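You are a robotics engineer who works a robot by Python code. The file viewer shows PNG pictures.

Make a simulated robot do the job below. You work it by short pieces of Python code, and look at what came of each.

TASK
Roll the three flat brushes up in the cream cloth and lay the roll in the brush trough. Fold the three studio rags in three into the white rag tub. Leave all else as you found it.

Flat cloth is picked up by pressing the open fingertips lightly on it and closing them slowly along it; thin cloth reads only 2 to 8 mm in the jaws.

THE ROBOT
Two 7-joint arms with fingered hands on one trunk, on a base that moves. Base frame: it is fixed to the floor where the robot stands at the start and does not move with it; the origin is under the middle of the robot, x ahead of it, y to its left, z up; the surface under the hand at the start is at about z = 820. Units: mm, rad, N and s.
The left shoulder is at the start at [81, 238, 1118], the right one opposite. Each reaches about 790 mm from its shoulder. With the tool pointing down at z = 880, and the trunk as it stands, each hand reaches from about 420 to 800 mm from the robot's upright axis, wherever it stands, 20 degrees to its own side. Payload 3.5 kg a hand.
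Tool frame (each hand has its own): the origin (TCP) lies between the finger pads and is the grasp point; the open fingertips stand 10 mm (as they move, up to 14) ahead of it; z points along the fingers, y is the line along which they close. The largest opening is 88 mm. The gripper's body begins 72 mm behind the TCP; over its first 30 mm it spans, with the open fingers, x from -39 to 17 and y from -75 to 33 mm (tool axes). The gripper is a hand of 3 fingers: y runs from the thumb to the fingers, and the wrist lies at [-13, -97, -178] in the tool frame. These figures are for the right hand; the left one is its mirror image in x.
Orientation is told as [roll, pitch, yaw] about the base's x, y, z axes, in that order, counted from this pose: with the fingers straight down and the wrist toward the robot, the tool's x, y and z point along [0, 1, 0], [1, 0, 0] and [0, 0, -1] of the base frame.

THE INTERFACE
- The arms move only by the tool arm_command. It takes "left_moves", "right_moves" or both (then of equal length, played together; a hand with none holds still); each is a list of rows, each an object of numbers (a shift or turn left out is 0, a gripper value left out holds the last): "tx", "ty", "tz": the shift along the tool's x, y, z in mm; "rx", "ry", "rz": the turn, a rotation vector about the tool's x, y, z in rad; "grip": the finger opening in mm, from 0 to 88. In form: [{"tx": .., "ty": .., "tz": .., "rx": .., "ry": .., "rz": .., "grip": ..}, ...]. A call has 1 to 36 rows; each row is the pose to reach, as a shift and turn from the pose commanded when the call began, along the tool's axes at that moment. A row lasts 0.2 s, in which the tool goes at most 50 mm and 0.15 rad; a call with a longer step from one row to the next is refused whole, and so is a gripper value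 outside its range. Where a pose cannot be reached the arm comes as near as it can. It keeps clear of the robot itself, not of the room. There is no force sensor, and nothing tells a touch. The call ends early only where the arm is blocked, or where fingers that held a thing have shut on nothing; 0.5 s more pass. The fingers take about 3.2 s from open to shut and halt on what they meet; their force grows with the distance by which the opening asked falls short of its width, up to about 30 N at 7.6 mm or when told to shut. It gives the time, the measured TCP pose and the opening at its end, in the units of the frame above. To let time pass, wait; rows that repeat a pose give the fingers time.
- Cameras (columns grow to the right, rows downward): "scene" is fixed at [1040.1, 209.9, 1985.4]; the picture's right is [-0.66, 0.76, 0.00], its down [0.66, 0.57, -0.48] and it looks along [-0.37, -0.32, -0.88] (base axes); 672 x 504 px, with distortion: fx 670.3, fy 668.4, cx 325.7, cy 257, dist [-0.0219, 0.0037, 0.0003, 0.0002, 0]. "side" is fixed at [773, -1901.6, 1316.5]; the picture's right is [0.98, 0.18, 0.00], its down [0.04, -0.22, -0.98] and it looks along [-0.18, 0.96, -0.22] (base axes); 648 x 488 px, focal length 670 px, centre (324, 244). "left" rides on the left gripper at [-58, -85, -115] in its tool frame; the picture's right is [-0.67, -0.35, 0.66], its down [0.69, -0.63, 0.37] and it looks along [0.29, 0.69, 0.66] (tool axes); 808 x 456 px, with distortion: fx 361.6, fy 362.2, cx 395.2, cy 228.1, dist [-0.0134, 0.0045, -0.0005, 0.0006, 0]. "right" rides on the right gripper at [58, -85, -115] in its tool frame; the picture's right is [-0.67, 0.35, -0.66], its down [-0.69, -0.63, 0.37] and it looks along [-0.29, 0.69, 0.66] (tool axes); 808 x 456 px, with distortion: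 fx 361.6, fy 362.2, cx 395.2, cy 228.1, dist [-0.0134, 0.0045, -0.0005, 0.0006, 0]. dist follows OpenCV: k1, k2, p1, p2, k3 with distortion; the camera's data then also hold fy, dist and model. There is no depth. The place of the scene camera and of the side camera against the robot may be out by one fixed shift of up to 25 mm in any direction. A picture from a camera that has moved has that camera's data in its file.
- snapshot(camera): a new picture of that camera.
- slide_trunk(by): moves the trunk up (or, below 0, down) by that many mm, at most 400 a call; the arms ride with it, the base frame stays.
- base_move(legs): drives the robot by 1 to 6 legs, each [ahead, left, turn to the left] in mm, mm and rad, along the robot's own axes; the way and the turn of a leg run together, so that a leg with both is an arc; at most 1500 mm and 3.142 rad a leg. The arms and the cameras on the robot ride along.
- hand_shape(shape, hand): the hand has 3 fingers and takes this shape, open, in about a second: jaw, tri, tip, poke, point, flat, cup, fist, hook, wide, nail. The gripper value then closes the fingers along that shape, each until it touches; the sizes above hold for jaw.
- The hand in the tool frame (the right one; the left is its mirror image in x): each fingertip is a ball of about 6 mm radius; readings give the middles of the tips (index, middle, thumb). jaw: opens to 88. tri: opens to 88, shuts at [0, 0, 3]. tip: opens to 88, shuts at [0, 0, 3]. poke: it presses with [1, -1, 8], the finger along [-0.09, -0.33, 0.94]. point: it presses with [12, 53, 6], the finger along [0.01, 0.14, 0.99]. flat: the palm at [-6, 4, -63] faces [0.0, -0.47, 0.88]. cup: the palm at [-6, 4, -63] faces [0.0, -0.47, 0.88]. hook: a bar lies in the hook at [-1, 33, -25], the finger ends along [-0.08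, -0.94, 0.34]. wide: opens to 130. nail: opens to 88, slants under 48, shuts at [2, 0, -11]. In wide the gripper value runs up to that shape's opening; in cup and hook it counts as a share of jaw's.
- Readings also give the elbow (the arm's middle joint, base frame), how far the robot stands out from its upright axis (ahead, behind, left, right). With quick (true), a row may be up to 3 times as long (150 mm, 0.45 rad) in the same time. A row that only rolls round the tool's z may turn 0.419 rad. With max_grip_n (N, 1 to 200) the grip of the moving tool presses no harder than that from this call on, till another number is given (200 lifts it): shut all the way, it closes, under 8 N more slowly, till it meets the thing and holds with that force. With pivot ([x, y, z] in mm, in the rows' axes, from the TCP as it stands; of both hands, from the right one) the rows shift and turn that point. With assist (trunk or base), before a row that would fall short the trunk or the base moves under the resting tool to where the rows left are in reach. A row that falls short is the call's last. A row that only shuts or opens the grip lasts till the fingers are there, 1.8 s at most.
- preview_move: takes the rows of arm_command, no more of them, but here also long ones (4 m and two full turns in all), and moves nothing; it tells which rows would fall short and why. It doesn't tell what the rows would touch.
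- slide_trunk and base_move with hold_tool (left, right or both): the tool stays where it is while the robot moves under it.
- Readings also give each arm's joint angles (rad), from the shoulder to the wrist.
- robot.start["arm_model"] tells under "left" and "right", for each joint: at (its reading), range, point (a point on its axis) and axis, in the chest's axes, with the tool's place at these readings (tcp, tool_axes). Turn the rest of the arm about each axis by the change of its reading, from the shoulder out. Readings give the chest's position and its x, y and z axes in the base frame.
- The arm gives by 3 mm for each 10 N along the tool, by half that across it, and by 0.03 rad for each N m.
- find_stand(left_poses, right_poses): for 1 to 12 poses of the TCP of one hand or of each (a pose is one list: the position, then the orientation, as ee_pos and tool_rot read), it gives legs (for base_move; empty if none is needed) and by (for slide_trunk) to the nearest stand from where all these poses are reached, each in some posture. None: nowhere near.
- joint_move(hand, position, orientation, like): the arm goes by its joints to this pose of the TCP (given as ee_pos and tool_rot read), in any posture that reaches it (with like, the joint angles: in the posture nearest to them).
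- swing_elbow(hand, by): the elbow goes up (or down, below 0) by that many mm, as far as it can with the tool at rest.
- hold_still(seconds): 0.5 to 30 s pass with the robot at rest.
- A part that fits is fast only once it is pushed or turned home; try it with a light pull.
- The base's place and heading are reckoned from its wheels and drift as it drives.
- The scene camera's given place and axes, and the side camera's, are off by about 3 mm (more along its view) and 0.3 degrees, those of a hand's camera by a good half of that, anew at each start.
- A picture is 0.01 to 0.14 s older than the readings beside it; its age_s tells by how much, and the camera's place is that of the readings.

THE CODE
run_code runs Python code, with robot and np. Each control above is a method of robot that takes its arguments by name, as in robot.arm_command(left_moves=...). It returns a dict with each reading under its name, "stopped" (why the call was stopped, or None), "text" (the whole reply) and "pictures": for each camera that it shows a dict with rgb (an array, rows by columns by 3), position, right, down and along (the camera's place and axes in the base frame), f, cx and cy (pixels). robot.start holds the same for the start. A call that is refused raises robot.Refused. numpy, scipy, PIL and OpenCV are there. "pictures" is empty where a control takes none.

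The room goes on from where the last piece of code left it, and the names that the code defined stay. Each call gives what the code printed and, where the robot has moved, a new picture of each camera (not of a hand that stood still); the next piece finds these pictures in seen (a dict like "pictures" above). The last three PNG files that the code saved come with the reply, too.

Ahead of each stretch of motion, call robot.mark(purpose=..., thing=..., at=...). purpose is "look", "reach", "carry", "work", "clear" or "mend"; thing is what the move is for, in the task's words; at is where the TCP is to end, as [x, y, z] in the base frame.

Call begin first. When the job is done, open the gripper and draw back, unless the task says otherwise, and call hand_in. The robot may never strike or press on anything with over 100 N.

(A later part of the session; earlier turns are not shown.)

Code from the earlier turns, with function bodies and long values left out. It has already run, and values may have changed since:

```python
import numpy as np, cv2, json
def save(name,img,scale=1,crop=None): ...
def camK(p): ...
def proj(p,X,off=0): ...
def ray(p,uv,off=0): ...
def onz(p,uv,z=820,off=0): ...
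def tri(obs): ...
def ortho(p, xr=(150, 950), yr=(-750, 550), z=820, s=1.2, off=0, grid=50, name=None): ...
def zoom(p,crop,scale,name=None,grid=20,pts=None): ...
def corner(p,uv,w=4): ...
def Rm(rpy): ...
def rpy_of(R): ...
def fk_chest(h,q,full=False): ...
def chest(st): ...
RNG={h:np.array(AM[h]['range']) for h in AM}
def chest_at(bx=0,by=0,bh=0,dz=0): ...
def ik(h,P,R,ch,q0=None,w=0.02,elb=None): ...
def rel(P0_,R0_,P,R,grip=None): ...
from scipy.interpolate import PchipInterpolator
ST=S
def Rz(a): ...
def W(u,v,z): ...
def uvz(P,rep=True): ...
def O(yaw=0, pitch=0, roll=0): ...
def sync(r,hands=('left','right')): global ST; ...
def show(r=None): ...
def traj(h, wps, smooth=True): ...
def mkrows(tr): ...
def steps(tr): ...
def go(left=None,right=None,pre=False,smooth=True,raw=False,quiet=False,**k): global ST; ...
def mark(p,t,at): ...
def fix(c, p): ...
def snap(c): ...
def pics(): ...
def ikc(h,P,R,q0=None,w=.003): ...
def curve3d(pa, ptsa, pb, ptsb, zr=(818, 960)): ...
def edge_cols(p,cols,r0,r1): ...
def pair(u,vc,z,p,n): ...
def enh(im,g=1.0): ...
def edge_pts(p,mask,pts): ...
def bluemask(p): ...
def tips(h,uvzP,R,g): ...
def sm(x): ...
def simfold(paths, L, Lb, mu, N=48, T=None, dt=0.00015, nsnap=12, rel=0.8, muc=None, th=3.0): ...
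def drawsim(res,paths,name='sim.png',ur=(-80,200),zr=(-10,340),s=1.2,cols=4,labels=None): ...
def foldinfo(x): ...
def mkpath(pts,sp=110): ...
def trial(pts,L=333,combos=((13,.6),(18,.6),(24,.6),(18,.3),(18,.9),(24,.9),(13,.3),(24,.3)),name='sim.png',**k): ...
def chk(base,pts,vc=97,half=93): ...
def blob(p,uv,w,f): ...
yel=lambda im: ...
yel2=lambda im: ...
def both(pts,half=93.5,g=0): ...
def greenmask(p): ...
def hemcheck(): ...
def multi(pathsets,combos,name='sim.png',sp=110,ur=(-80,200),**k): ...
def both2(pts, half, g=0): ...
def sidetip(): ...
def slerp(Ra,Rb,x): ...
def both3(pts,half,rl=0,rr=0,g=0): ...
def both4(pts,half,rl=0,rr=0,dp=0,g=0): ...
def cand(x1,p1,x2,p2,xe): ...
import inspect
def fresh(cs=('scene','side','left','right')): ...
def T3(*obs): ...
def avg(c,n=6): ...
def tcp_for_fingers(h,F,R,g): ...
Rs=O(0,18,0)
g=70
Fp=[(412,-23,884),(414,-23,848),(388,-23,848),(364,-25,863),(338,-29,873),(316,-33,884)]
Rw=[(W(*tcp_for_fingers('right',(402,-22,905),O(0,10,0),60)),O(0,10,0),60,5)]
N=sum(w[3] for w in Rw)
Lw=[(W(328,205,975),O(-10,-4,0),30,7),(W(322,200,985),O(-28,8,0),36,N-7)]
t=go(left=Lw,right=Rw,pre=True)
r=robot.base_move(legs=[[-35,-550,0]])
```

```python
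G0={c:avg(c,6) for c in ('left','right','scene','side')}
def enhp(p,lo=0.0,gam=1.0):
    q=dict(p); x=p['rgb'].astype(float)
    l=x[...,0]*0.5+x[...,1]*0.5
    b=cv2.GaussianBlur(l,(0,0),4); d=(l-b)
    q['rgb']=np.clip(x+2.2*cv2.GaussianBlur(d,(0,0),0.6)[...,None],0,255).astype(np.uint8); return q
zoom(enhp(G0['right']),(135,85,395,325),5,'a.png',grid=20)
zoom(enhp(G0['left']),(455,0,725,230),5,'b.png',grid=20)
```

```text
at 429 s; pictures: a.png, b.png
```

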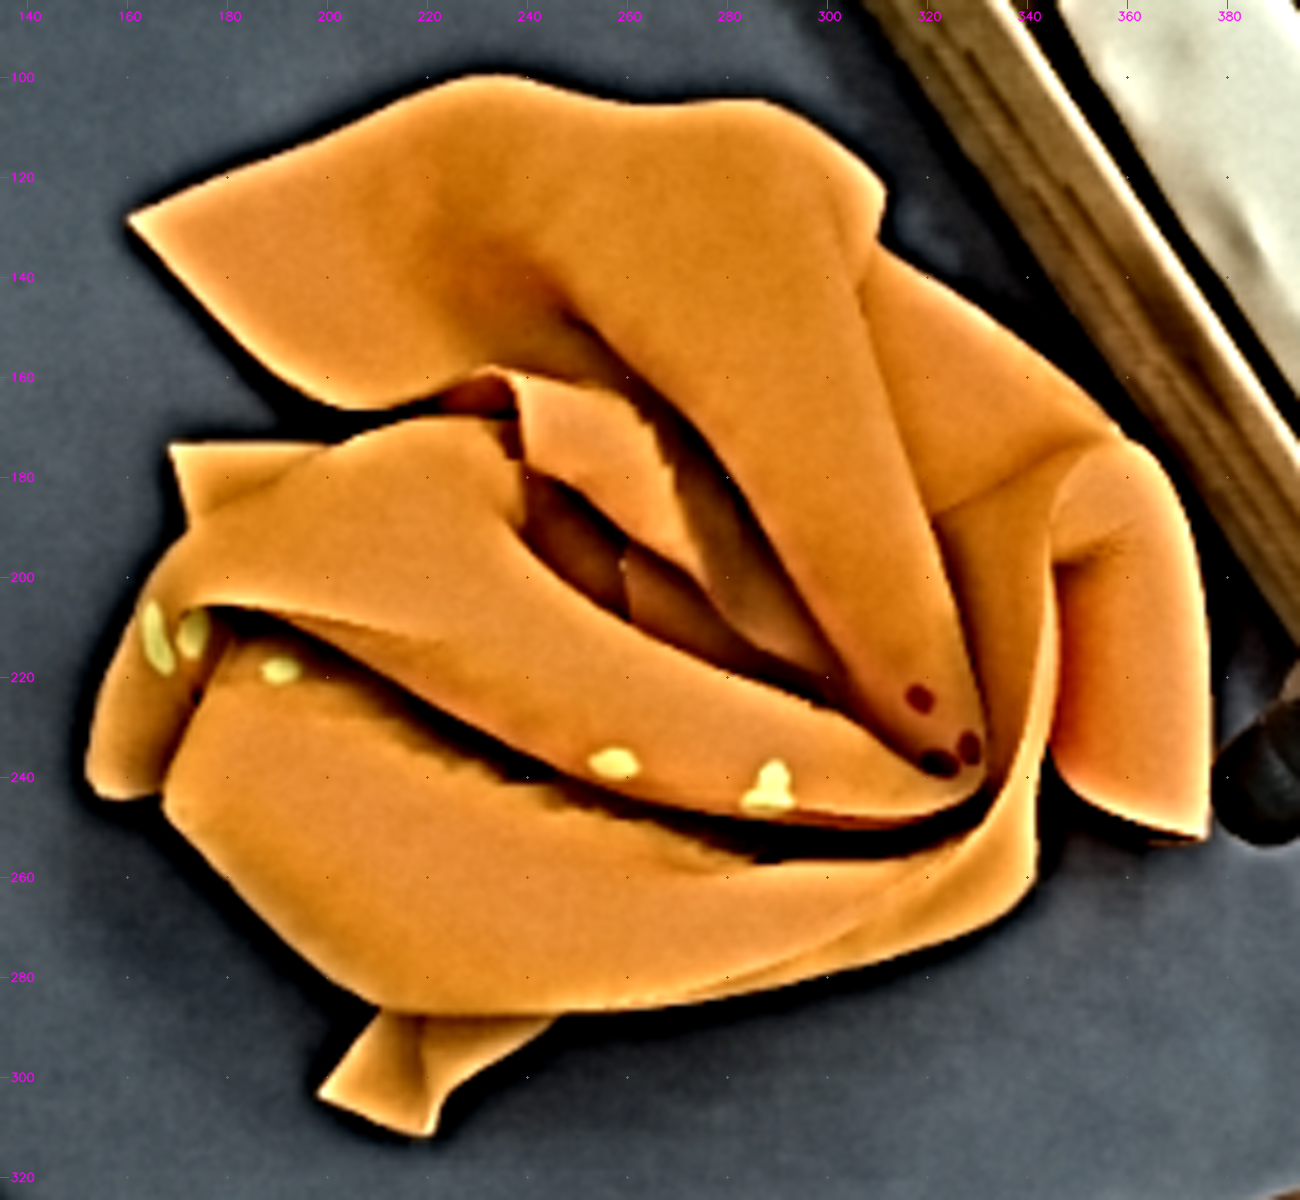

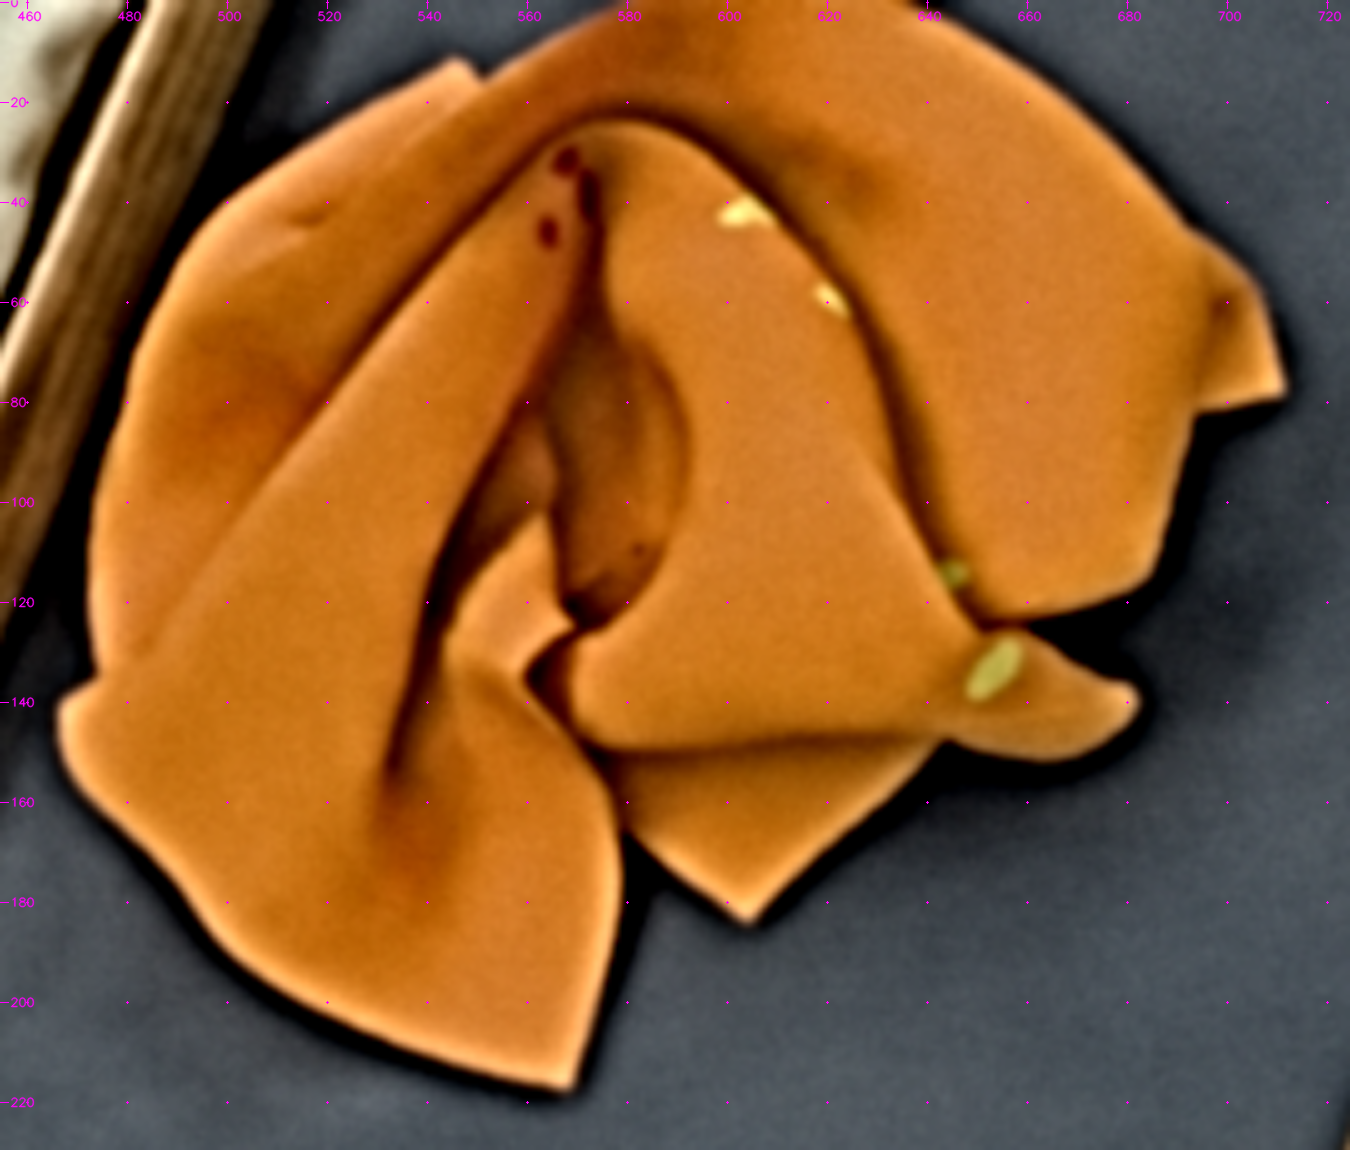

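```python
def TT(**k):
    o=tri([(G0[{'s':'scene','d':'side','l':'left','r':'right'}[c]],uv) for c,uv in k.items()])
    return o[0].round(1),np.round(o[1],1)
print('C1 lr',TT(l=(569,217.5),r=(159.8,128.3)),'all',TT(l=(569,217.5),r=(159.8,128.3),s=(320.5,137.3)),'scene@822',onz(G0['scene'],(320.5,137.3),822))
print('C2 lr',TT(l=(604,184.8),r=(168.2,173.2)),'all',TT(l=(604,184.8),r=(168.2,173.2),s=(312.7,127)),'scene@822',onz(G0['scene'],(312.7,127),822))
print('C4 lr',TT(l=(711.8,78.5),r=(197.8,303.5)),TT(r=(197.8,303.5),d=(216.5,327)),TT(r=(221,311.5),d=(216.5,327)))
print('C3',TT(r=(376,252),d=(273,336.5)),TT(r=(376,252),s=(233,121)))
print('red spot',TT(l=(564,46),r=(318.5,224.5)),TT(l=(568,31.5),r=(328.3,234)))
print('yellow',TT(l=(603,42),r=(288.5,243)),TT(l=(621,59),r=(257,237.3)),TT(l=(653.5,133.5),r=(166,212)))
print('notch',TT(l=(559,135),r=(233,158)),TT(l=(569,125),r=(239,163)),TT(l=(563,102),r=(275,200)))
print('lobe',TT(l=(682,140),r=(153,241)),TT(l=(685,113),r=(167,244)))
print('far',TT(l=(466,143),r=(312,123)))
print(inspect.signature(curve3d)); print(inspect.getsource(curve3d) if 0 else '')
```

```text
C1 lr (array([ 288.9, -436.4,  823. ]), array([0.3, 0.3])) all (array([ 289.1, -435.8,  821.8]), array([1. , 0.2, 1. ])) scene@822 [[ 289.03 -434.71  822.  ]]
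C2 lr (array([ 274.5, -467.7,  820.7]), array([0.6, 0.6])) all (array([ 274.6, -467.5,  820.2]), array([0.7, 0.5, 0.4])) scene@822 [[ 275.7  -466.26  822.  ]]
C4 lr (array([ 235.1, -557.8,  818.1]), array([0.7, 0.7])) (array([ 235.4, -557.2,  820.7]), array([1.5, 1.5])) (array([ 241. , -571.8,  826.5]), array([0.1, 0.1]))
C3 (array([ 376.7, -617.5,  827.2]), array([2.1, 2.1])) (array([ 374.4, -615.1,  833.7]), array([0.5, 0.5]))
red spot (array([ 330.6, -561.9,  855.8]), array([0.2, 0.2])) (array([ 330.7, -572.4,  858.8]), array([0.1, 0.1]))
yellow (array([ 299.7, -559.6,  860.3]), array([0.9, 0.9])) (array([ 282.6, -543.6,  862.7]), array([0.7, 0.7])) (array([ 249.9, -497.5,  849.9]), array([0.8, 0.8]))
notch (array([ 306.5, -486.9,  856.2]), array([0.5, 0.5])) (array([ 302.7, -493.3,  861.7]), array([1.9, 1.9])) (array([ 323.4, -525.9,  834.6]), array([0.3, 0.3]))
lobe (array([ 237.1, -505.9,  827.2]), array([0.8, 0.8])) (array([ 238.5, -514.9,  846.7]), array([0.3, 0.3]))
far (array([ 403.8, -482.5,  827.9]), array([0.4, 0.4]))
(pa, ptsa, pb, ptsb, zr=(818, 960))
at 429 s; pictures: none, as the robot has not moved
```

```python
def orangemask(p):
    x=p['rgb'].astype(float); return (x[...,0]-x[...,2]>95)&(x[...,0]>150)&(x[...,0]-x[...,1]>50)
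def refine(p,pts,n=6):
    # snap polyline points onto strongest red-blue gradient along normal
    x=p['rgb'].astype(np.float32); f=cv2.GaussianBlur(x[...,0]-x[...,2],(0,0),0.8)
    pts=np.array(pts,float); s=np.r_[0,np.cumsum(np.linalg.norm(np.diff(pts,axis=0),axis=1))]
    ss=np.arange(0,s[-1],n); P=np.c_[PchipInterpolator(s,pts[:,0])(ss),PchipInterpolator(s,pts[:,1])(ss)]
    Tn=np.gradient(P,axis=0);Tn/=np.linalg.norm(Tn,axis=1)[:,None];Nn=np.c_[-Tn[:,1],Tn[:,0]]
    out=[]
    for q,nn in zip(P,Nn):
        t=np.arange(-3,3.01,.25); Q=(q+t[:,None]*nn).astype(np.float32)
        val=cv2.remap(f,Q[:,0][None],Q[:,1][None],cv2.INTER_LINEAR)[0]; g=np.abs(np.gradient(val))**3
        out.append(q+nn*(g@t/g.sum() if g.max()>3 else 0))
    return np.array(out)
nr_=[(160,128.3),(175,145),(188,158.5),(203,166),(220,164),(233,158)]
nl_=[(569,217.5),(575,195),(579,175),(576,157),(568,146),(559,135)]
fr_=[(160,128.3),(200,111),(220,101.5),(232,99),(250,103),(265,105),(285,104),(300,111),(312,123)]
fl_=[(569,217.5),(540,212),(515,202),(498,190),(487,173),(470,156),(466,143)]
fs_=[(320.5,137.3),(316,142),(311,146),(300,148.8),(287,152),(279,155.5),(272.5,156.5)]
o=curve3d(G0['right'],refine(G0['right'],nr_,7),G0['left'],refine(G0['left'],nl_,3));print(np.round(o,1) if o is not None else '')
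o=curve3d(G0['right'],refine(G0['right'],fr_,9),G0['left'],refine(G0['left'],fl_,3));print(np.round(o,1) if o is not None else '')
o=curve3d(G0['right'],refine(G0['right'],fr_,9),G0['scene'],refine(G0['scene'],fs_,2));print(np.round(o,1) if o is not None else '')
```

```text
[[ 288.5 -436.4  822.5    1.7]
 [ 290.4 -439.5  818.     1. ]
 [ 290.7 -444.3  818.     1. ]
 [ 291.1 -449.2  818.     0.9]
 [ 291.6 -454.1  818.     0.8]
 [ 292.3 -459.   818.     0.6]
 [ 293.3 -463.7  818.     0.1]
 [ 293.2 -469.8  823.5    0.1]
 [ 294.8 -474.5  826.5    0.1]
 [ 296.9 -478.5  831.     0.1]
 [ 299.  -481.6  838.5    0. ]
 [ 301.6 -483.7  844.5    0.1]
 [ 304.8 -485.4  849.     0.1]]
[[ 288.6 -436.3  823.5    0.8]
 [ 295.4 -435.8  823.     0.1]
 [ 302.  -435.6  823.5    0.1]
 [ 308.7 -435.7  824.     0.2]
 [ 315.6 -435.9  824.5    0.1]
 [ 322.1 -436.4  826.5    0.1]
 [ 328.3 -437.   829.5    0.2]
 [ 334.2 -437.8  833.     0.2]
 [ 339.9 -439.4  836.5    0.2]
 [ 345.6 -442.   838.5    0.1]
 [ 351.3 -445.7  838.5    0. ]
 [ 356.8 -450.1  838.5    0.2]
 [ 363.  -454.   838.5    0.1]
 [ 369.1 -457.4  840.5    0.1]
 [ 375.6 -460.5  843.     0.1]
 [ 381.5 -464.2  844.5    0.1]
 [ 387.8 -469.4  842.5    0. ]
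 [ 392.9 -475.2  840.     0.1]
 [ 400.4 -480.8  833.     1.1]]
[[ 289.8 -434.9  820.     0. ]
 [ 296.3 -434.8  820.5    0. ]
 [ 302.8 -434.8  821.5    0.1]
 [ 309.6 -434.9  822.     0.1]
 [ 316.3 -435.3  823.     0.1]
 [ 322.8 -435.8  825.     0. ]
 [ 329.1 -436.4  828.     0. ]
 [ 335.  -437.2  831.5    0.1]
 [ 341.  -438.6  834.5    0.1]
 [ 346.8 -441.2  836.5    0.1]
 [ 352.5 -445.   836.5    0.1]
 [ 358.3 -449.2  836.     0. ]
 [ 364.2 -453.3  836.5    0. ]
 [ 370.5 -456.8  838.5    0.1]
 [ 377.3 -459.6  840.5    0.1]
 [ 383.7 -463.2  841.5    0.1]
 [ 390.4 -468.3  839.     0. ]
 [ 395.5 -474.3  836.5    0.1]
 [ 399.7 -481.1  834.     0.7]]
at 429 s; pictures: none, as the robot has not moved
```

```python
np.set_printoptions(suppress=True,linewidth=150)
for z in (823,833):
    print('z',z)
    print('right',onz(G0['right'],[(310,133),(325,143),(345,158),(360,172),(370,182),(375,205),(376,230),(376,252)],z).round(0).tolist())
    print('left',onz(G0['left'],[(474,136),(472,110),(477,85),(484,60),(497,40),(520,25),(545,11)],z).round(0).tolist())
    print('scene',onz(G0['scene'],[(272,158.7),(261,158.7),(236,141),(234,130),(232.7,121)],z).round(0).tolist())
    print('side',onz(G0['side'],[(273,336.5),(280,335.7),(288,332),(295,329),(299,323),(293,317)],z).round(0).tolist())
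    print('side2',onz(G0['side'],[(216.5,327),(223,328),(233,326),(247,327.5),(256,334),(262,334.5),(268,331)],z).round(0).tolist())
zoom(enhp(G0['side']),(210,290,310,345),13,'a.png',grid=10)
zoom(enhp(G0['scene']),(225,80,330,170),12,'b.png',grid=10)
```

```text
z 823
right [[399.0, -489.0, 823.0], [407.0, -504.0, 823.0], [417.0, -526.0, 823.0], [422.0, -545.0, 823.0], [426.0, -559.0, 823.0], [414.0, -581.0, 823.0], [397.0, -601.0, 823.0], [382.0, -618.0, 823.0]]
left [[401.0, -493.0, 823.0], [416.0, -520.0, 823.0], [422.0, -548.0, 823.0], [426.0, -576.0, 823.0], [420.0, -599.0, 823.0], [401.0, -614.0, 823.0], [380.0, -626.0, 823.0]]
scene [[400.0, -484.0, 823.0], [414.0, -504.0, 823.0], [408.0, -579.0, 823.0], [387.0, -603.0, 823.0], [369.0, -622.0, 823.0]]
side [[373.0, -610.0, 823.0], [388.0, -604.0, 823.0], [401.0, -579.0, 823.0], [414.0, -559.0, 823.0], [417.0, -519.0, 823.0], [398.0, -479.0, 823.0]]
side2 [[238.0, -563.0, 823.0], [254.0, -568.0, 823.0], [273.0, -553.0, 823.0], [306.0, -559.0, 823.0], [334.0, -598.0, 823.0], [348.0, -600.0, 823.0], [357.0, -577.0, 823.0]]
z 833
right [[392.0, -491.0, 833.0], [400.0, -505.0, 833.0], [409.0, -527.0, 833.0], [414.0, -546.0, 833.0], [418.0, -559.0, 833.0], [406.0, -580.0, 833.0], [390.0, -600.0, 833.0], [375.0, -616.0, 833.0]]
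left [[394.0, -488.0, 833.0], [408.0, -515.0, 833.0], [414.0, -541.0, 833.0], [418.0, -569.0, 833.0], [413.0, -591.0, 833.0], [394.0, -605.0, 833.0], [374.0, -617.0, 833.0]]
scene [[405.0, -479.0, 833.0], [419.0, -498.0, 833.0], [414.0, -573.0, 833.0], [392.0, -597.0, 833.0], [374.0, -615.0, 833.0]]
side [[378.0, -636.0, 833.0], [392.0, -630.0, 833.0], [405.0, -606.0, 833.0], [418.0, -587.0, 833.0], [421.0, -547.0, 833.0], [402.0, -508.0, 833.0]]
side2 [[246.0, -590.0, 833.0], [261.0, -595.0, 833.0], [280.0, -580.0, 833.0], [313.0, -587.0, 833.0], [340.0, -625.0, 833.0], [353.0, -626.0, 833.0], [362.0, -604.0, 833.0]]
at 429 s; pictures: a.png, b.png
```

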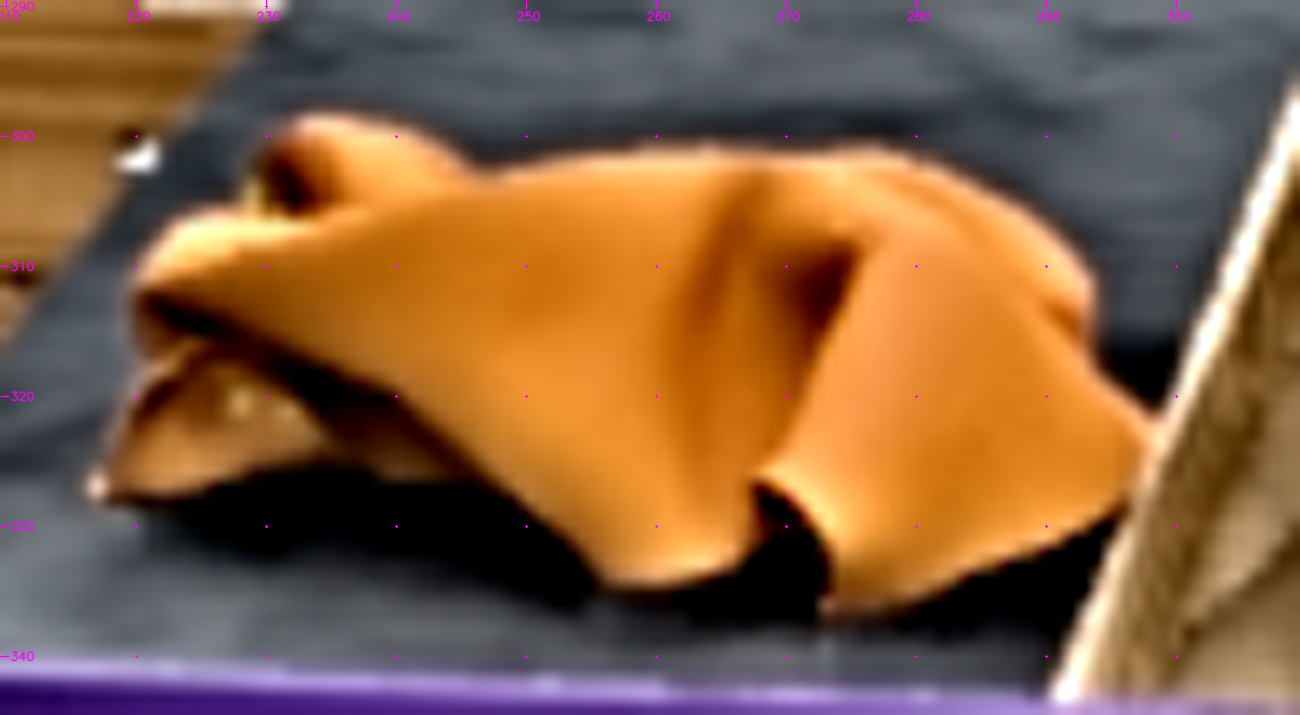

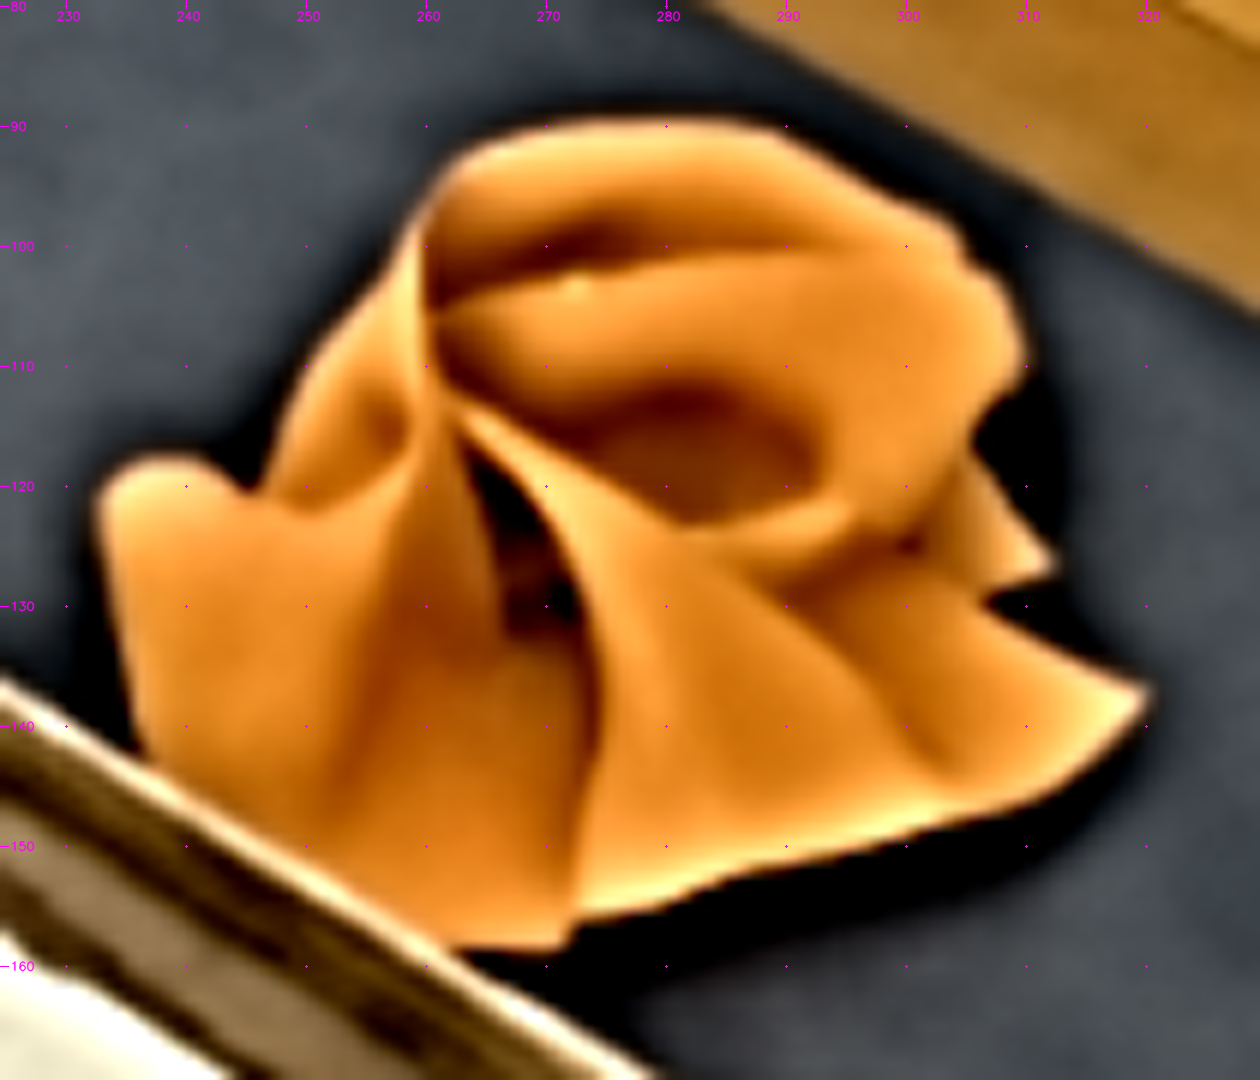

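```python
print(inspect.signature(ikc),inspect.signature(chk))
print(RNG if 'RNG' in globals() else '')
print(ST["left joints allow a turn about the tool's z of"],ST["right joints allow a turn about the tool's z of"])
for yaw in (30,45,60,75):
    for pit,rol in ((10,0),(20,0),(30,0),(20,-15),(20,15)):
        t=go(left=[(W(340,-440,900),O(yaw,pit,rol),36,14),(W(340,-441,834),O(yaw,pit,rol),36,4)],pre=True,quiet=True)
        print(yaw,pit,rol,t[:150].replace('\n',' | '))
```

```text
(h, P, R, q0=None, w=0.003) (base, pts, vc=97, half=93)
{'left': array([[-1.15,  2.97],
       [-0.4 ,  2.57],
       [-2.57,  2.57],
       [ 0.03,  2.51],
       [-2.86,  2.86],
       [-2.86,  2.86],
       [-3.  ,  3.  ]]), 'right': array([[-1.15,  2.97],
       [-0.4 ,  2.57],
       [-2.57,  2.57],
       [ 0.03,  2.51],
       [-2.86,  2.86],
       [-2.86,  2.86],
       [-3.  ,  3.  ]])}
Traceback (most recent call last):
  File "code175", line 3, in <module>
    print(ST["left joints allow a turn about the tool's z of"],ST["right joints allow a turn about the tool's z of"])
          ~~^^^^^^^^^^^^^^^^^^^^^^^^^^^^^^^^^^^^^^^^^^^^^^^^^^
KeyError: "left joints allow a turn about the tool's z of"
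at 429 s; pictures: none, as the robot has not moved
```

```python
for yaw in (30,45,60,75):
    for pit,rol in ((10,0),(20,0),(30,0),(20,-15),(20,15)):
        o=ikc('left',W(340,-441,834),O(yaw,pit,rol))
        t=go(left=[(W(340,-440,900),O(yaw,pit,rol),36,16),(W(340,-441,834),O(yaw,pit,rol),36,4)],pre=True,quiet=True)
        print(yaw,pit,rol,[np.round(x,2) for x in o] if isinstance(o,tuple) else o,t[:170].replace('\n',' | '))
```

```text
{'left': (20, 19.2, 0.063)}
every row is in reach
30 10 0 [array([ 1.69,  0.49, -1.68,  1.49,  1.63, -1.61,  2.49]), np.float64(0.0), array([ 191., -211., 1136.])] every row is in reach | left fingertips at the last pose, as now bent (base frame): [[399.0, -410.0, 826.0], [391.0, -399.0, 826.0], [358.0, -432.0, 836.0]]
{'left': (20, 19.2, 0.065)}
every row is in reach
30 20 0 [array([ 1.7 ,  0.51, -1.68,  1.4 ,  1.79, -1.48,  2.29]), np.float64(0.0), array([ 191., -205., 1141.])] every row is in reach | left fingertips at the last pose, as now bent (base frame): [[397.0, -411.0, 823.0], [389.0, -400.0, 823.0], [359.0, -432.0, 841.0]]
{'left': (20, 19.2, 0.067)}
every row is in reach
30 30 0 [array([ 1.67,  0.52, -1.64,  1.29,  1.97, -1.45,  2.09]), np.float64(0.0), array([ 191., -201., 1133.])] every row is in reach | left fingertips at the last pose, as now bent (base frame): [[395.0, -412.0, 819.0], [387.0, -401.0, 819.0], [360.0, -431.0, 845.0]]
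{'left': (20, 19.2, 0.07)}
every row is in reach
30 20 -15 [array([ 1.56,  0.65, -1.55,  1.61,  1.5 , -1.36,  2.48]), np.float64(0.0), array([ 182., -153., 1115.])] every row is in reach | left fingertips at the last pose, as now bent (base frame): [[398.0, -411.0, 824.0], [389.0, -401.0, 821.0], [359.0, -432.0, 841.0]]
{'left': (20, 19.2, 0.063)}
every row is in reach
30 20 15 [array([ 1.74,  0.34, -1.72,  1.15,  2.  , -1.71,  2.12]), np.float64(0.0), array([ 190., -258., 1136.])] every row is in reach | left fingertips at the last pose, as now bent (base frame): [[396.0, -410.0, 822.0], [389.0, -398.0, 825.0], [358.0, -431.0, 841.0]]
{'left': (20, 19.2, 0.08)}
every row is in reach
45 10 0 [array([ 1.79,  0.41, -1.8 ,  1.41,  1.82, -1.6 ,  2.72]), np.float64(0.0), array([ 191., -240., 1157.])] every row is in reach | left fingertips at the last pose, as now bent (base frame): [[396.0, -405.0, 826.0], [385.0, -396.0, 826.0], [362.0, -437.0, 836.0]]
{'left': (20, 19.2, 0.081)}
every row is in reach
45 20 0 [array([ 1.75,  0.48, -1.75,  1.37,  1.9 , -1.51,  2.54]), np.float64(0.0), array([ 191., -219., 1151.])] every row is in reach | left fingertips at the last pose, as now bent (base frame): [[395.0, -406.0, 823.0], [384.0, -397.0, 823.0], [363.0, -436.0, 841.0]]
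{'left': (20, 19.2, 0.083)}
every row is in reach
45 30 0 [array([ 1.7 ,  0.52, -1.69,  1.3 ,  2.01, -1.45,  2.36]), np.float64(0.0), array([ 191., -203., 1142.])] every row is in reach | left fingertips at the last pose, as now bent (base frame): [[393.0, -408.0, 819.0], [382.0, -399.0, 819.0], [364.0, -435.0, 845.0]]
{'left': (20, 19.2, 0.086)}
every row is in reach
45 20 -15 [array([ 1.73,  0.6 , -1.76,  1.6 ,  1.59, -1.31,  2.81]), np.float64(0.0), array([ 188., -182., 1155.])] every row is in reach | left fingertips at the last pose, as now bent (base frame): [[396.0, -406.0, 824.0], [384.0, -399.0, 821.0], [363.0, -436.0, 841.0]]
{'left': (20, 19.2, 0.078)}
every row is in reach
45 20 15 [array([ 1.76,  0.31, -1.76,  1.06,  2.15, -1.76,  2.33]), np.float64(0.0), array([ 188., -268., 1138.])] every row is in reach | left fingertips at the last pose, as now bent (base frame): [[393.0, -406.0, 822.0], [384.0, -396.0, 825.0], [362.0, -436.0, 841.0]]
{'left': (20, 19.2, 0.096)}
every row is in reach
60 10 0 [array([ 1.85,  0.34, -1.9 ,  1.31,  2.01, -1.62,  2.9 ]), np.float64(0.0), array([ 188., -265., 1168.])] every row is in reach | left fingertips at the last pose, as now bent (base frame): [[392.0, -401.0, 826.0], [379.0, -395.0, 826.0], [367.0, -440.0, 837.0]]
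{'left': (20, 19.2, 0.097)}
every row is in reach
60 20 0 [array([ 1.82,  0.43, -1.84,  1.32,  2.03, -1.5 ,  2.76]), np.float64(0.0), array([ 191., -236., 1165.])] every row is in reach | left fingertips at the last pose, as now bent (base frame): [[391.0, -402.0, 823.0], [378.0, -396.0, 823.0], [368.0, -439.0, 841.0]]
{'left': (20, 19.2, 0.099)}
every row is in reach
60 30 0 [array([ 1.74,  0.51, -1.76,  1.32,  2.07, -1.43,  2.61]), np.float64(0.0), array([ 191., -208., 1152.])] every row is in reach | left fingertips at the last pose, as now bent (base frame): [[390.0, -404.0, 819.0], [377.0, -398.0, 819.0], [368.0, -438.0, 845.0]]
{'left': (20, 19.2, 0.102)}
every row is in reach
60 20 -15 [array([ 2.12,  0.34, -2.31,  1.56,  1.91, -0.86,  2.97]), np.float64(0.0), array([ 172., -280., 1241.])] every row is in reach | left fingertips at the last pose, as now bent (base frame): [[392.0, -402.0, 824.0], [379.0, -398.0, 821.0], [368.0, -440.0, 841.0]]
{'left': (20, 19.2, 0.094)}
every row is in reach
60 20 15 [array([ 1.77,  0.28, -1.81,  0.99,  2.29, -1.79,  2.52]), np.float64(0.0), array([ 187., -277., 1139.])] every row is in reach | left fingertips at the last pose, as now bent (base frame): [[390.0, -402.0, 822.0], [378.0, -395.0, 825.0], [367.0, -439.0, 841.0]]
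{'left': (20, 19.2, 0.113)}
every row is in reach
75 10 0 [array([ 1.98,  0.22, -2.14,  1.19,  2.33, -1.5 ,  2.97]), np.float64(0.0), array([ 177., -306., 1191.])] every row is in reach | left fingertips at the last pose, as now bent (base frame): [[387.0, -398.0, 826.0], [373.0, -395.0, 826.0], [373.0, -442.0, 837.0]]
{'left': (20, 19.2, 0.113)}
every row is in reach
75 20 0 [array([ 1.89,  0.38, -1.97,  1.27,  2.21, -1.46,  2.94]), np.float64(0.0), array([ 188., -257., 1180.])] every row is in reach | left fingertips at the last pose, as now bent (base frame): [[386.0, -399.0, 823.0], [372.0, -397.0, 823.0], [373.0, -441.0, 841.0]]
{'left': (20, 19.2, 0.114)}
every row is in reach
75 30 0 [array([ 1.84,  0.48, -1.91,  1.32,  2.19, -1.33,  2.82]), np.float64(0.0), array([ 190., -223., 1175.])] every row is in reach | left fingertips at the last pose, as now bent (base frame): [[386.0, -402.0, 819.0], [372.0, -399.0, 819.0], [374.0, -440.0, 845.0]]
{'left': (20, 19.2, 0.118)}
every row is in reach
75 20 -15 [array([ 2.26,  0.13, -2.53,  1.49,  2.31, -0.73,  2.97]), np.float64(0.0), array([ 146., -344., 1256.])] every row is in reach | left fingertips at the last pose, as now bent (base frame): [[387.0, -399.0, 824.0], [374.0, -398.0, 821.0], [374.0, -441.0, 841.0]]
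{'left': (20, 19.2, 0.11)}
every row is in reach
75 20 15 [array([ 1.77,  0.26, -1.83,  0.92,  2.42, -1.83,  2.73]), np.float64(0.0), array([ 186., -281., 1138.])] every row is in reach | left fingertips at the last pose, as now bent (base frame): [[385.0, -400.0, 822.0], [372.0, -396.0, 825.0], [373.0, -441.0, 841.0]]
at 429 s; pictures: scene, side
```

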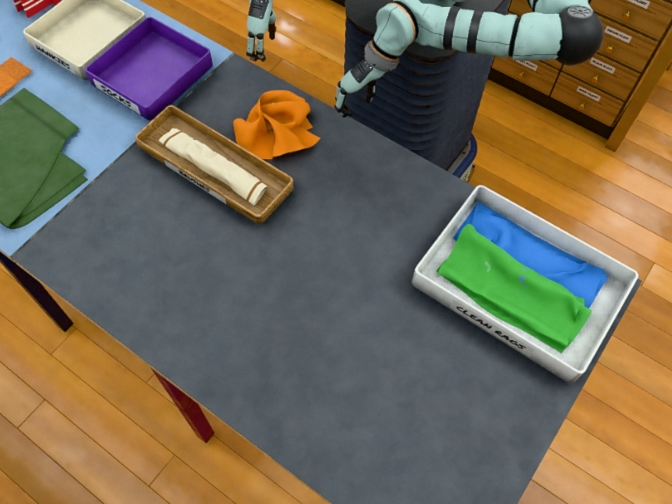

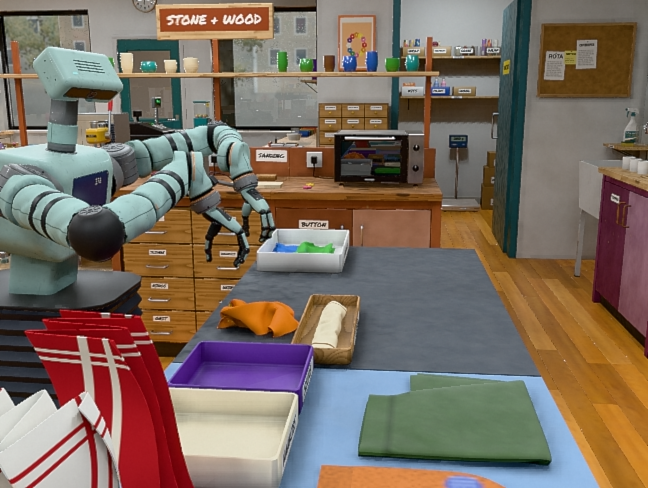

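```python
E=np.array([338.5,-438.5,834.]);yawL=62;RL=O(yawL,22,-5)
yh=np.array([np.cos(np.radians(yawL)),np.sin(np.radians(yawL)),0])
def Fpos(d,z): 
    f=E+d*yh; f[2]=z; return f
P0=tcp_for_fingers('left',Fpos(13,828),RL,36);print(P0,tips('left',P0,RL,36).round(1))
Lw=[(W(*(P0+[-3,18,62])),O(50,20,-3),36,11),(W(*(P0+[0,2,18])),RL,36,4),(W(*P0),RL,36,3)]
t=go(left=Lw,pre=True);print(t)
if 'every row' in t:
    mark('reach','orange rag (left corner of its short edge)',W(*P0))
    go(left=Lw,max_grip_n=11)
    G1=fresh()
    tp=tips('left',uvz(ST['left_ee_pos']),RL,36)
    zoom(G1['left'],(280,150,620,456),4,'a.png',grid=20)
    zoom(G1['right'],(110,60,340,240),5,'b.png',grid=20)
    zoom(G1['scene'],(255,100,345,180),12,'c.png',grid=10)
```

```text
[ 336.1  -446.57  840.8 ] [[ 350.9 -429.8  829.3]
 [ 338.3 -424.2  826.7]
 [ 325.1 -467.9  846.7]]
{'left': (18, 13.1, 0.126)}
every row is in reach
every row is in reach
left fingertips at the last pose, as now bent (base frame): [[387.0, -408.0, 829.0], [374.0, -403.0, 828.0], [365.0, -446.0, 848.0]]
t 432.9 stopped None
left uvz [ 335.7  -448.21  841.3 ] rpy [-5.21 21.72 61.88] w 33.8 err [-0.26 -1.67  0.5 ] elb [ 190. -218. 1167.] q [1.794, 0.501, -1.777, 1.454, 1.93, -1.487, 2.922]
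right uvz [ 262.41 -596.41  984.8 ] rpy [ 0.17 10.08 11.8 ] w 44.2 err [-0.2 -2.1 -0.2] elb [ 114. -885. 1100.] q [1.269, 0.997, -0.799, 2.157, 1.817, -2.014, 1.759]
at 433 s; pictures: scene, left, side, a.png, b.png, c.png
```

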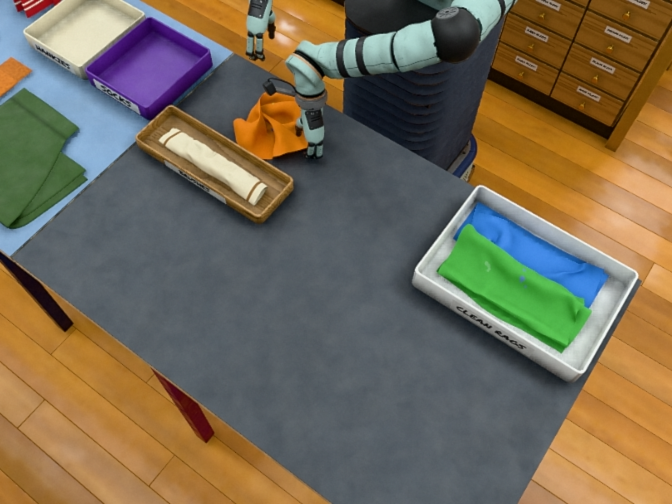

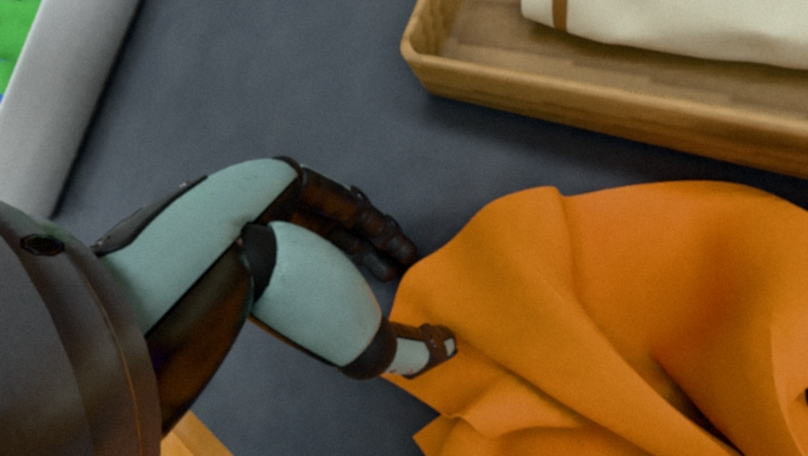

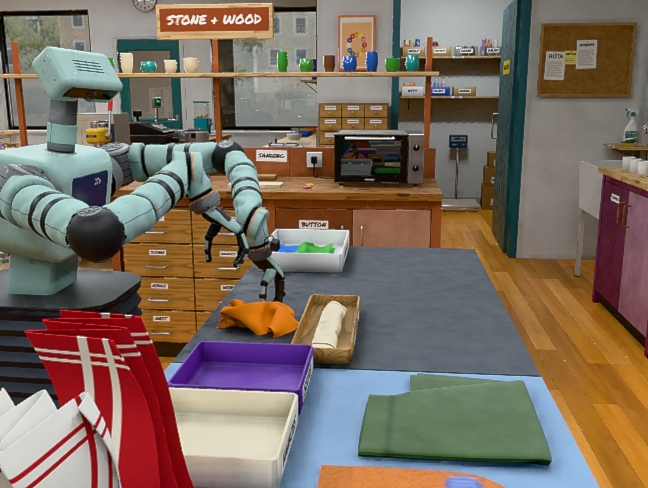

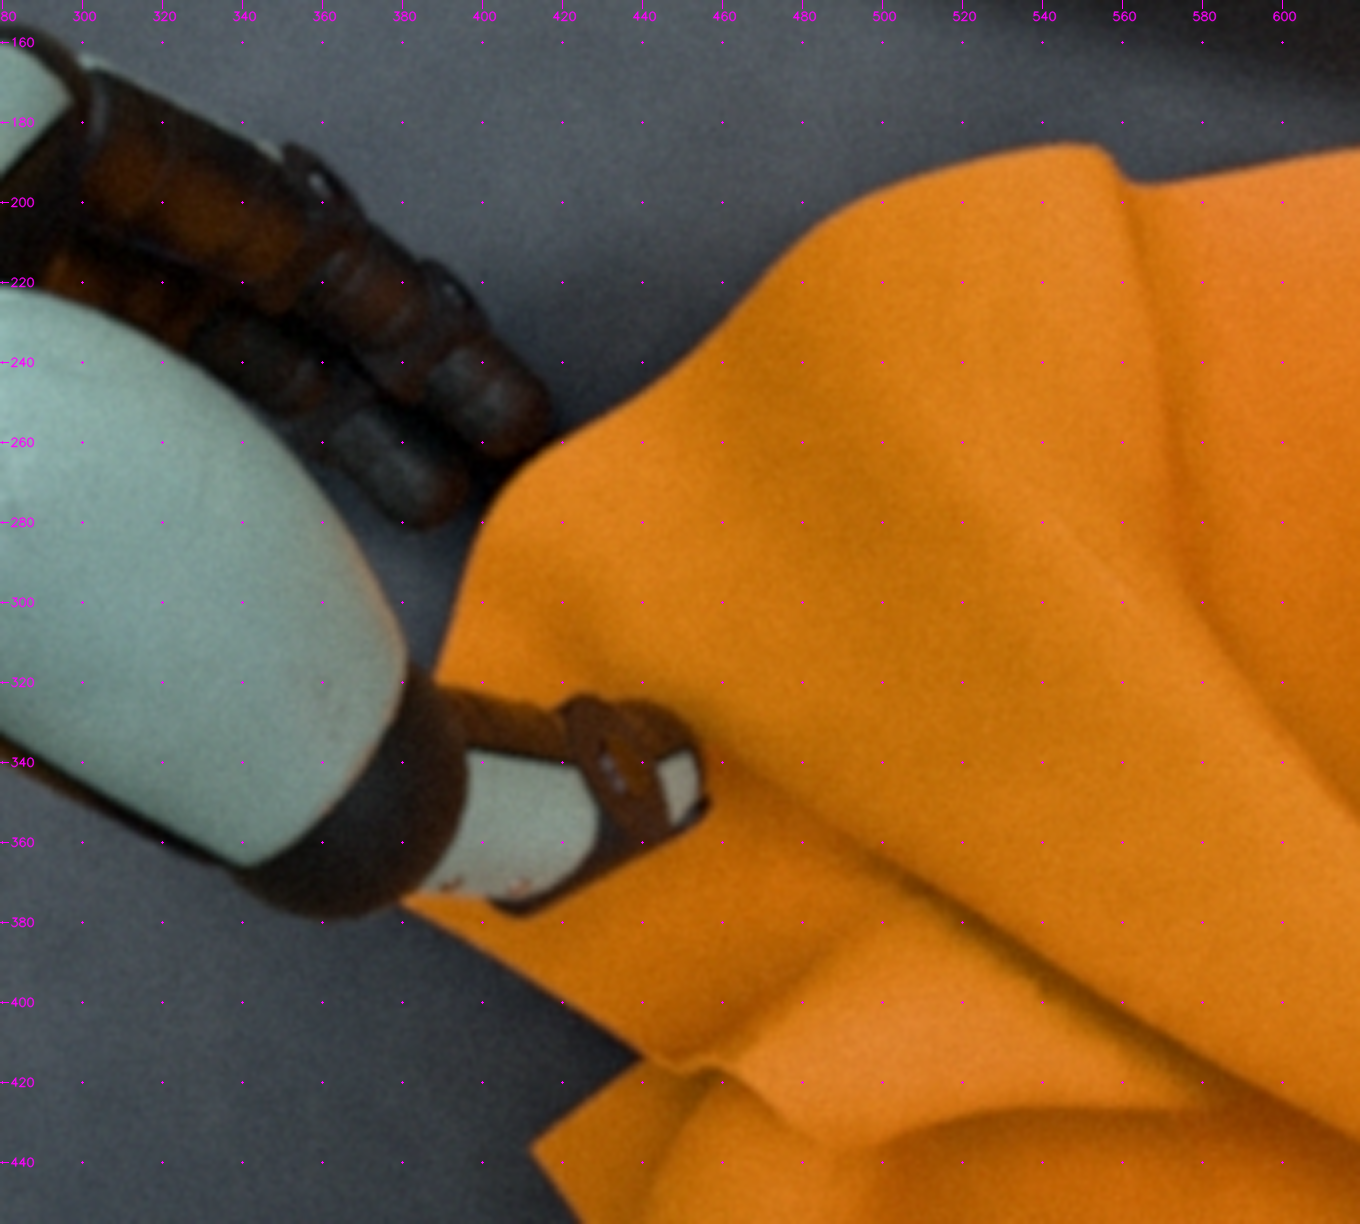

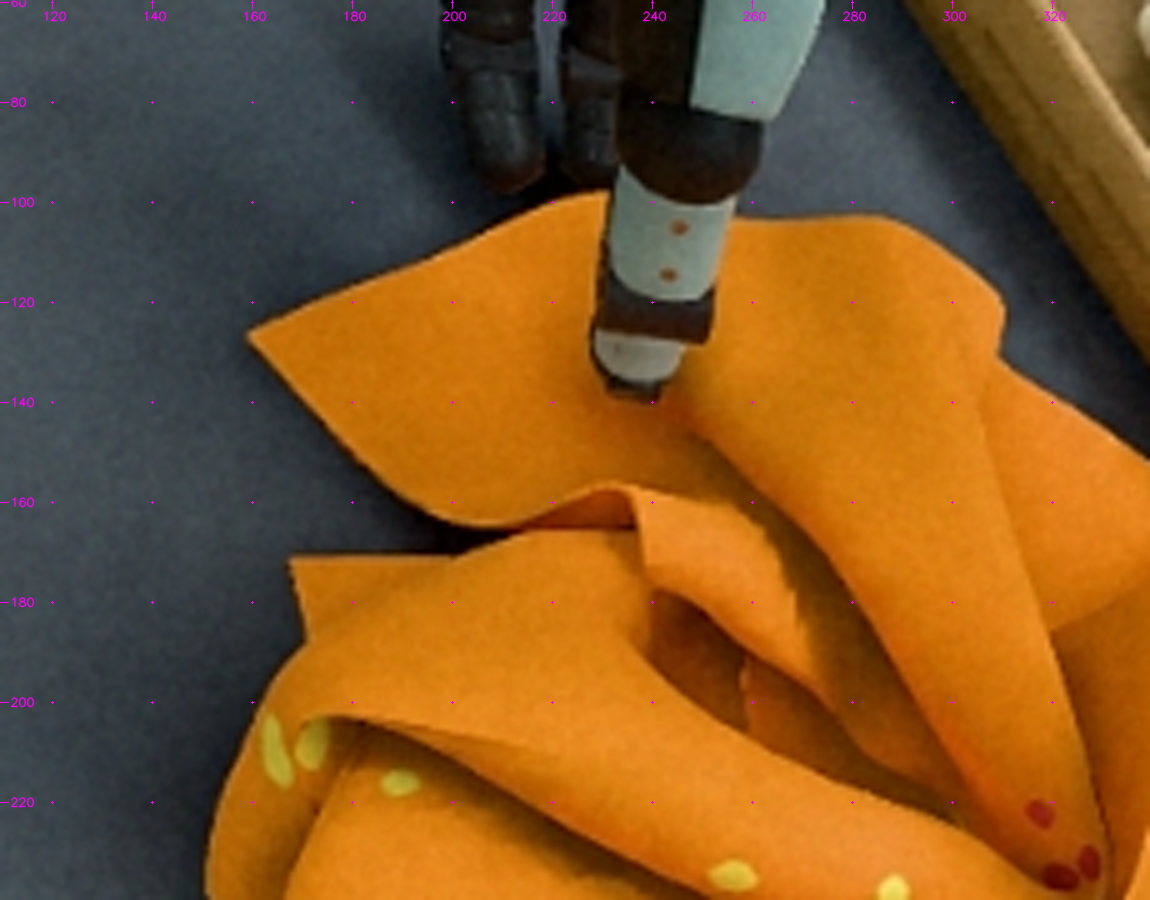

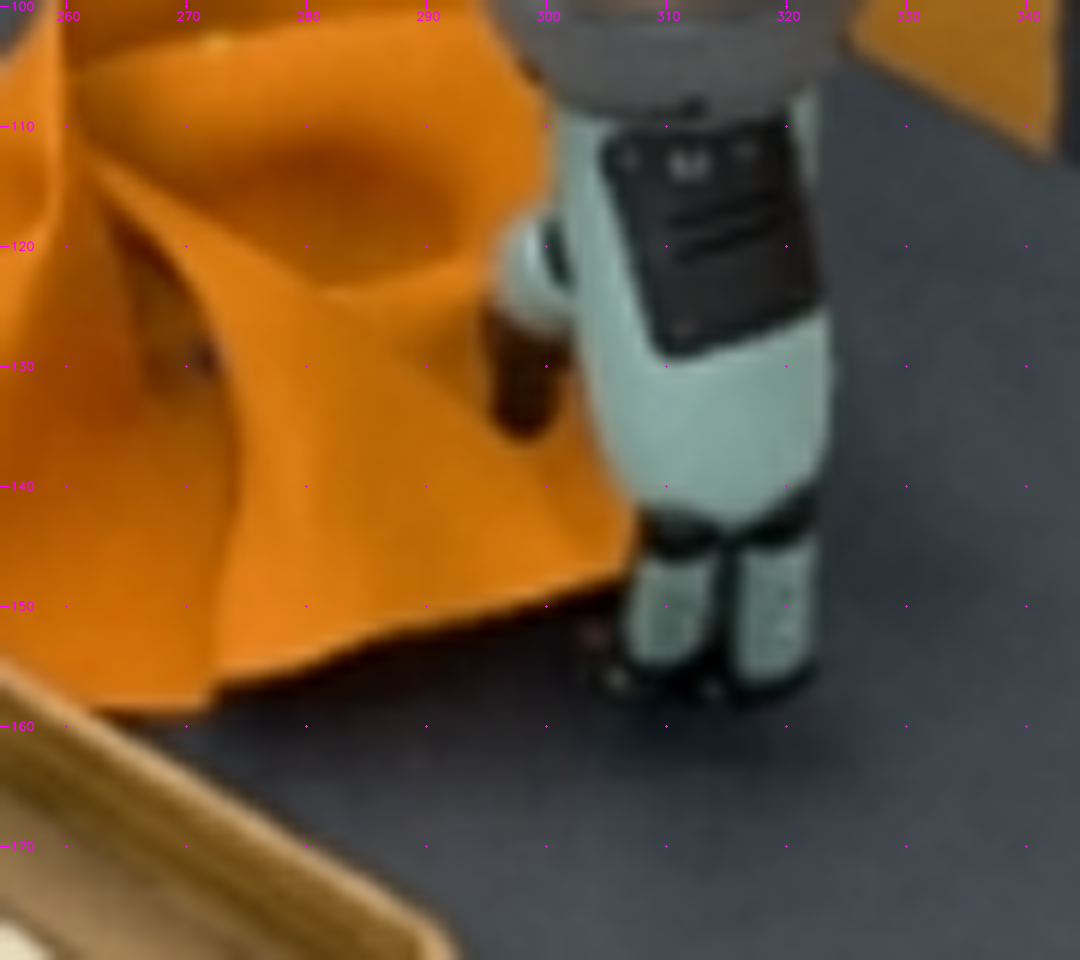

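```python
P1=tcp_for_fingers('left',Fpos(-10,828),RL,12);P2=tcp_for_fingers('left',Fpos(-13,831),RL,0)
print(P1,P2,tips('left',P1,RL,12).round(1),tips('left',P2,RL,0).round(1))
Lw=[(W(*P1),RL,12,6),(W(*P2),RL,0,3),(W(*P2),RL,0,2)]
mark('reach','orange rag (grip the edge)',W(*P2))
go(left=Lw,smooth=False,max_grip_n=11)
G2=fresh()
zoom(G2['left'],(280,150,620,456),4,'a.png',grid=20)
zoom(G2['right'],(110,60,340,240),5,'b.png',grid=20)
```

```text
[ 330.52 -457.05  836.31] [ 331.73 -454.79  837.06] [[ 340.1 -450.1  829.3]
 [ 327.5 -444.5  826.7]
 [ 324.7 -468.6  837.8]] [[ 338.7 -452.8  832.3]
 [ 326.1 -447.2  829.7]
 [ 328.6 -461.4  836.3]]
t 435.6 stopped None
left uvz [ 331.85 -457.23  837.4 ] rpy [-5.21 21.83 61.82] w 6.7 err [ 0.33 -2.42  0.34] elb [ 191. -226. 1164.] q [1.792, 0.475, -1.777, 1.442, 1.929, -1.487, 2.937]
right uvz [ 262.31 -596.4   984.8 ] rpy [ 0.17 10.08 11.8 ] w 44.2 err [-0.3 -2.1 -0.2] elb [ 114. -885. 1100.] q [1.269, 0.997, -0.799, 2.157, 1.817, -2.014, 1.759]
at 436 s; pictures: scene, left, side, a.png, b.png
```

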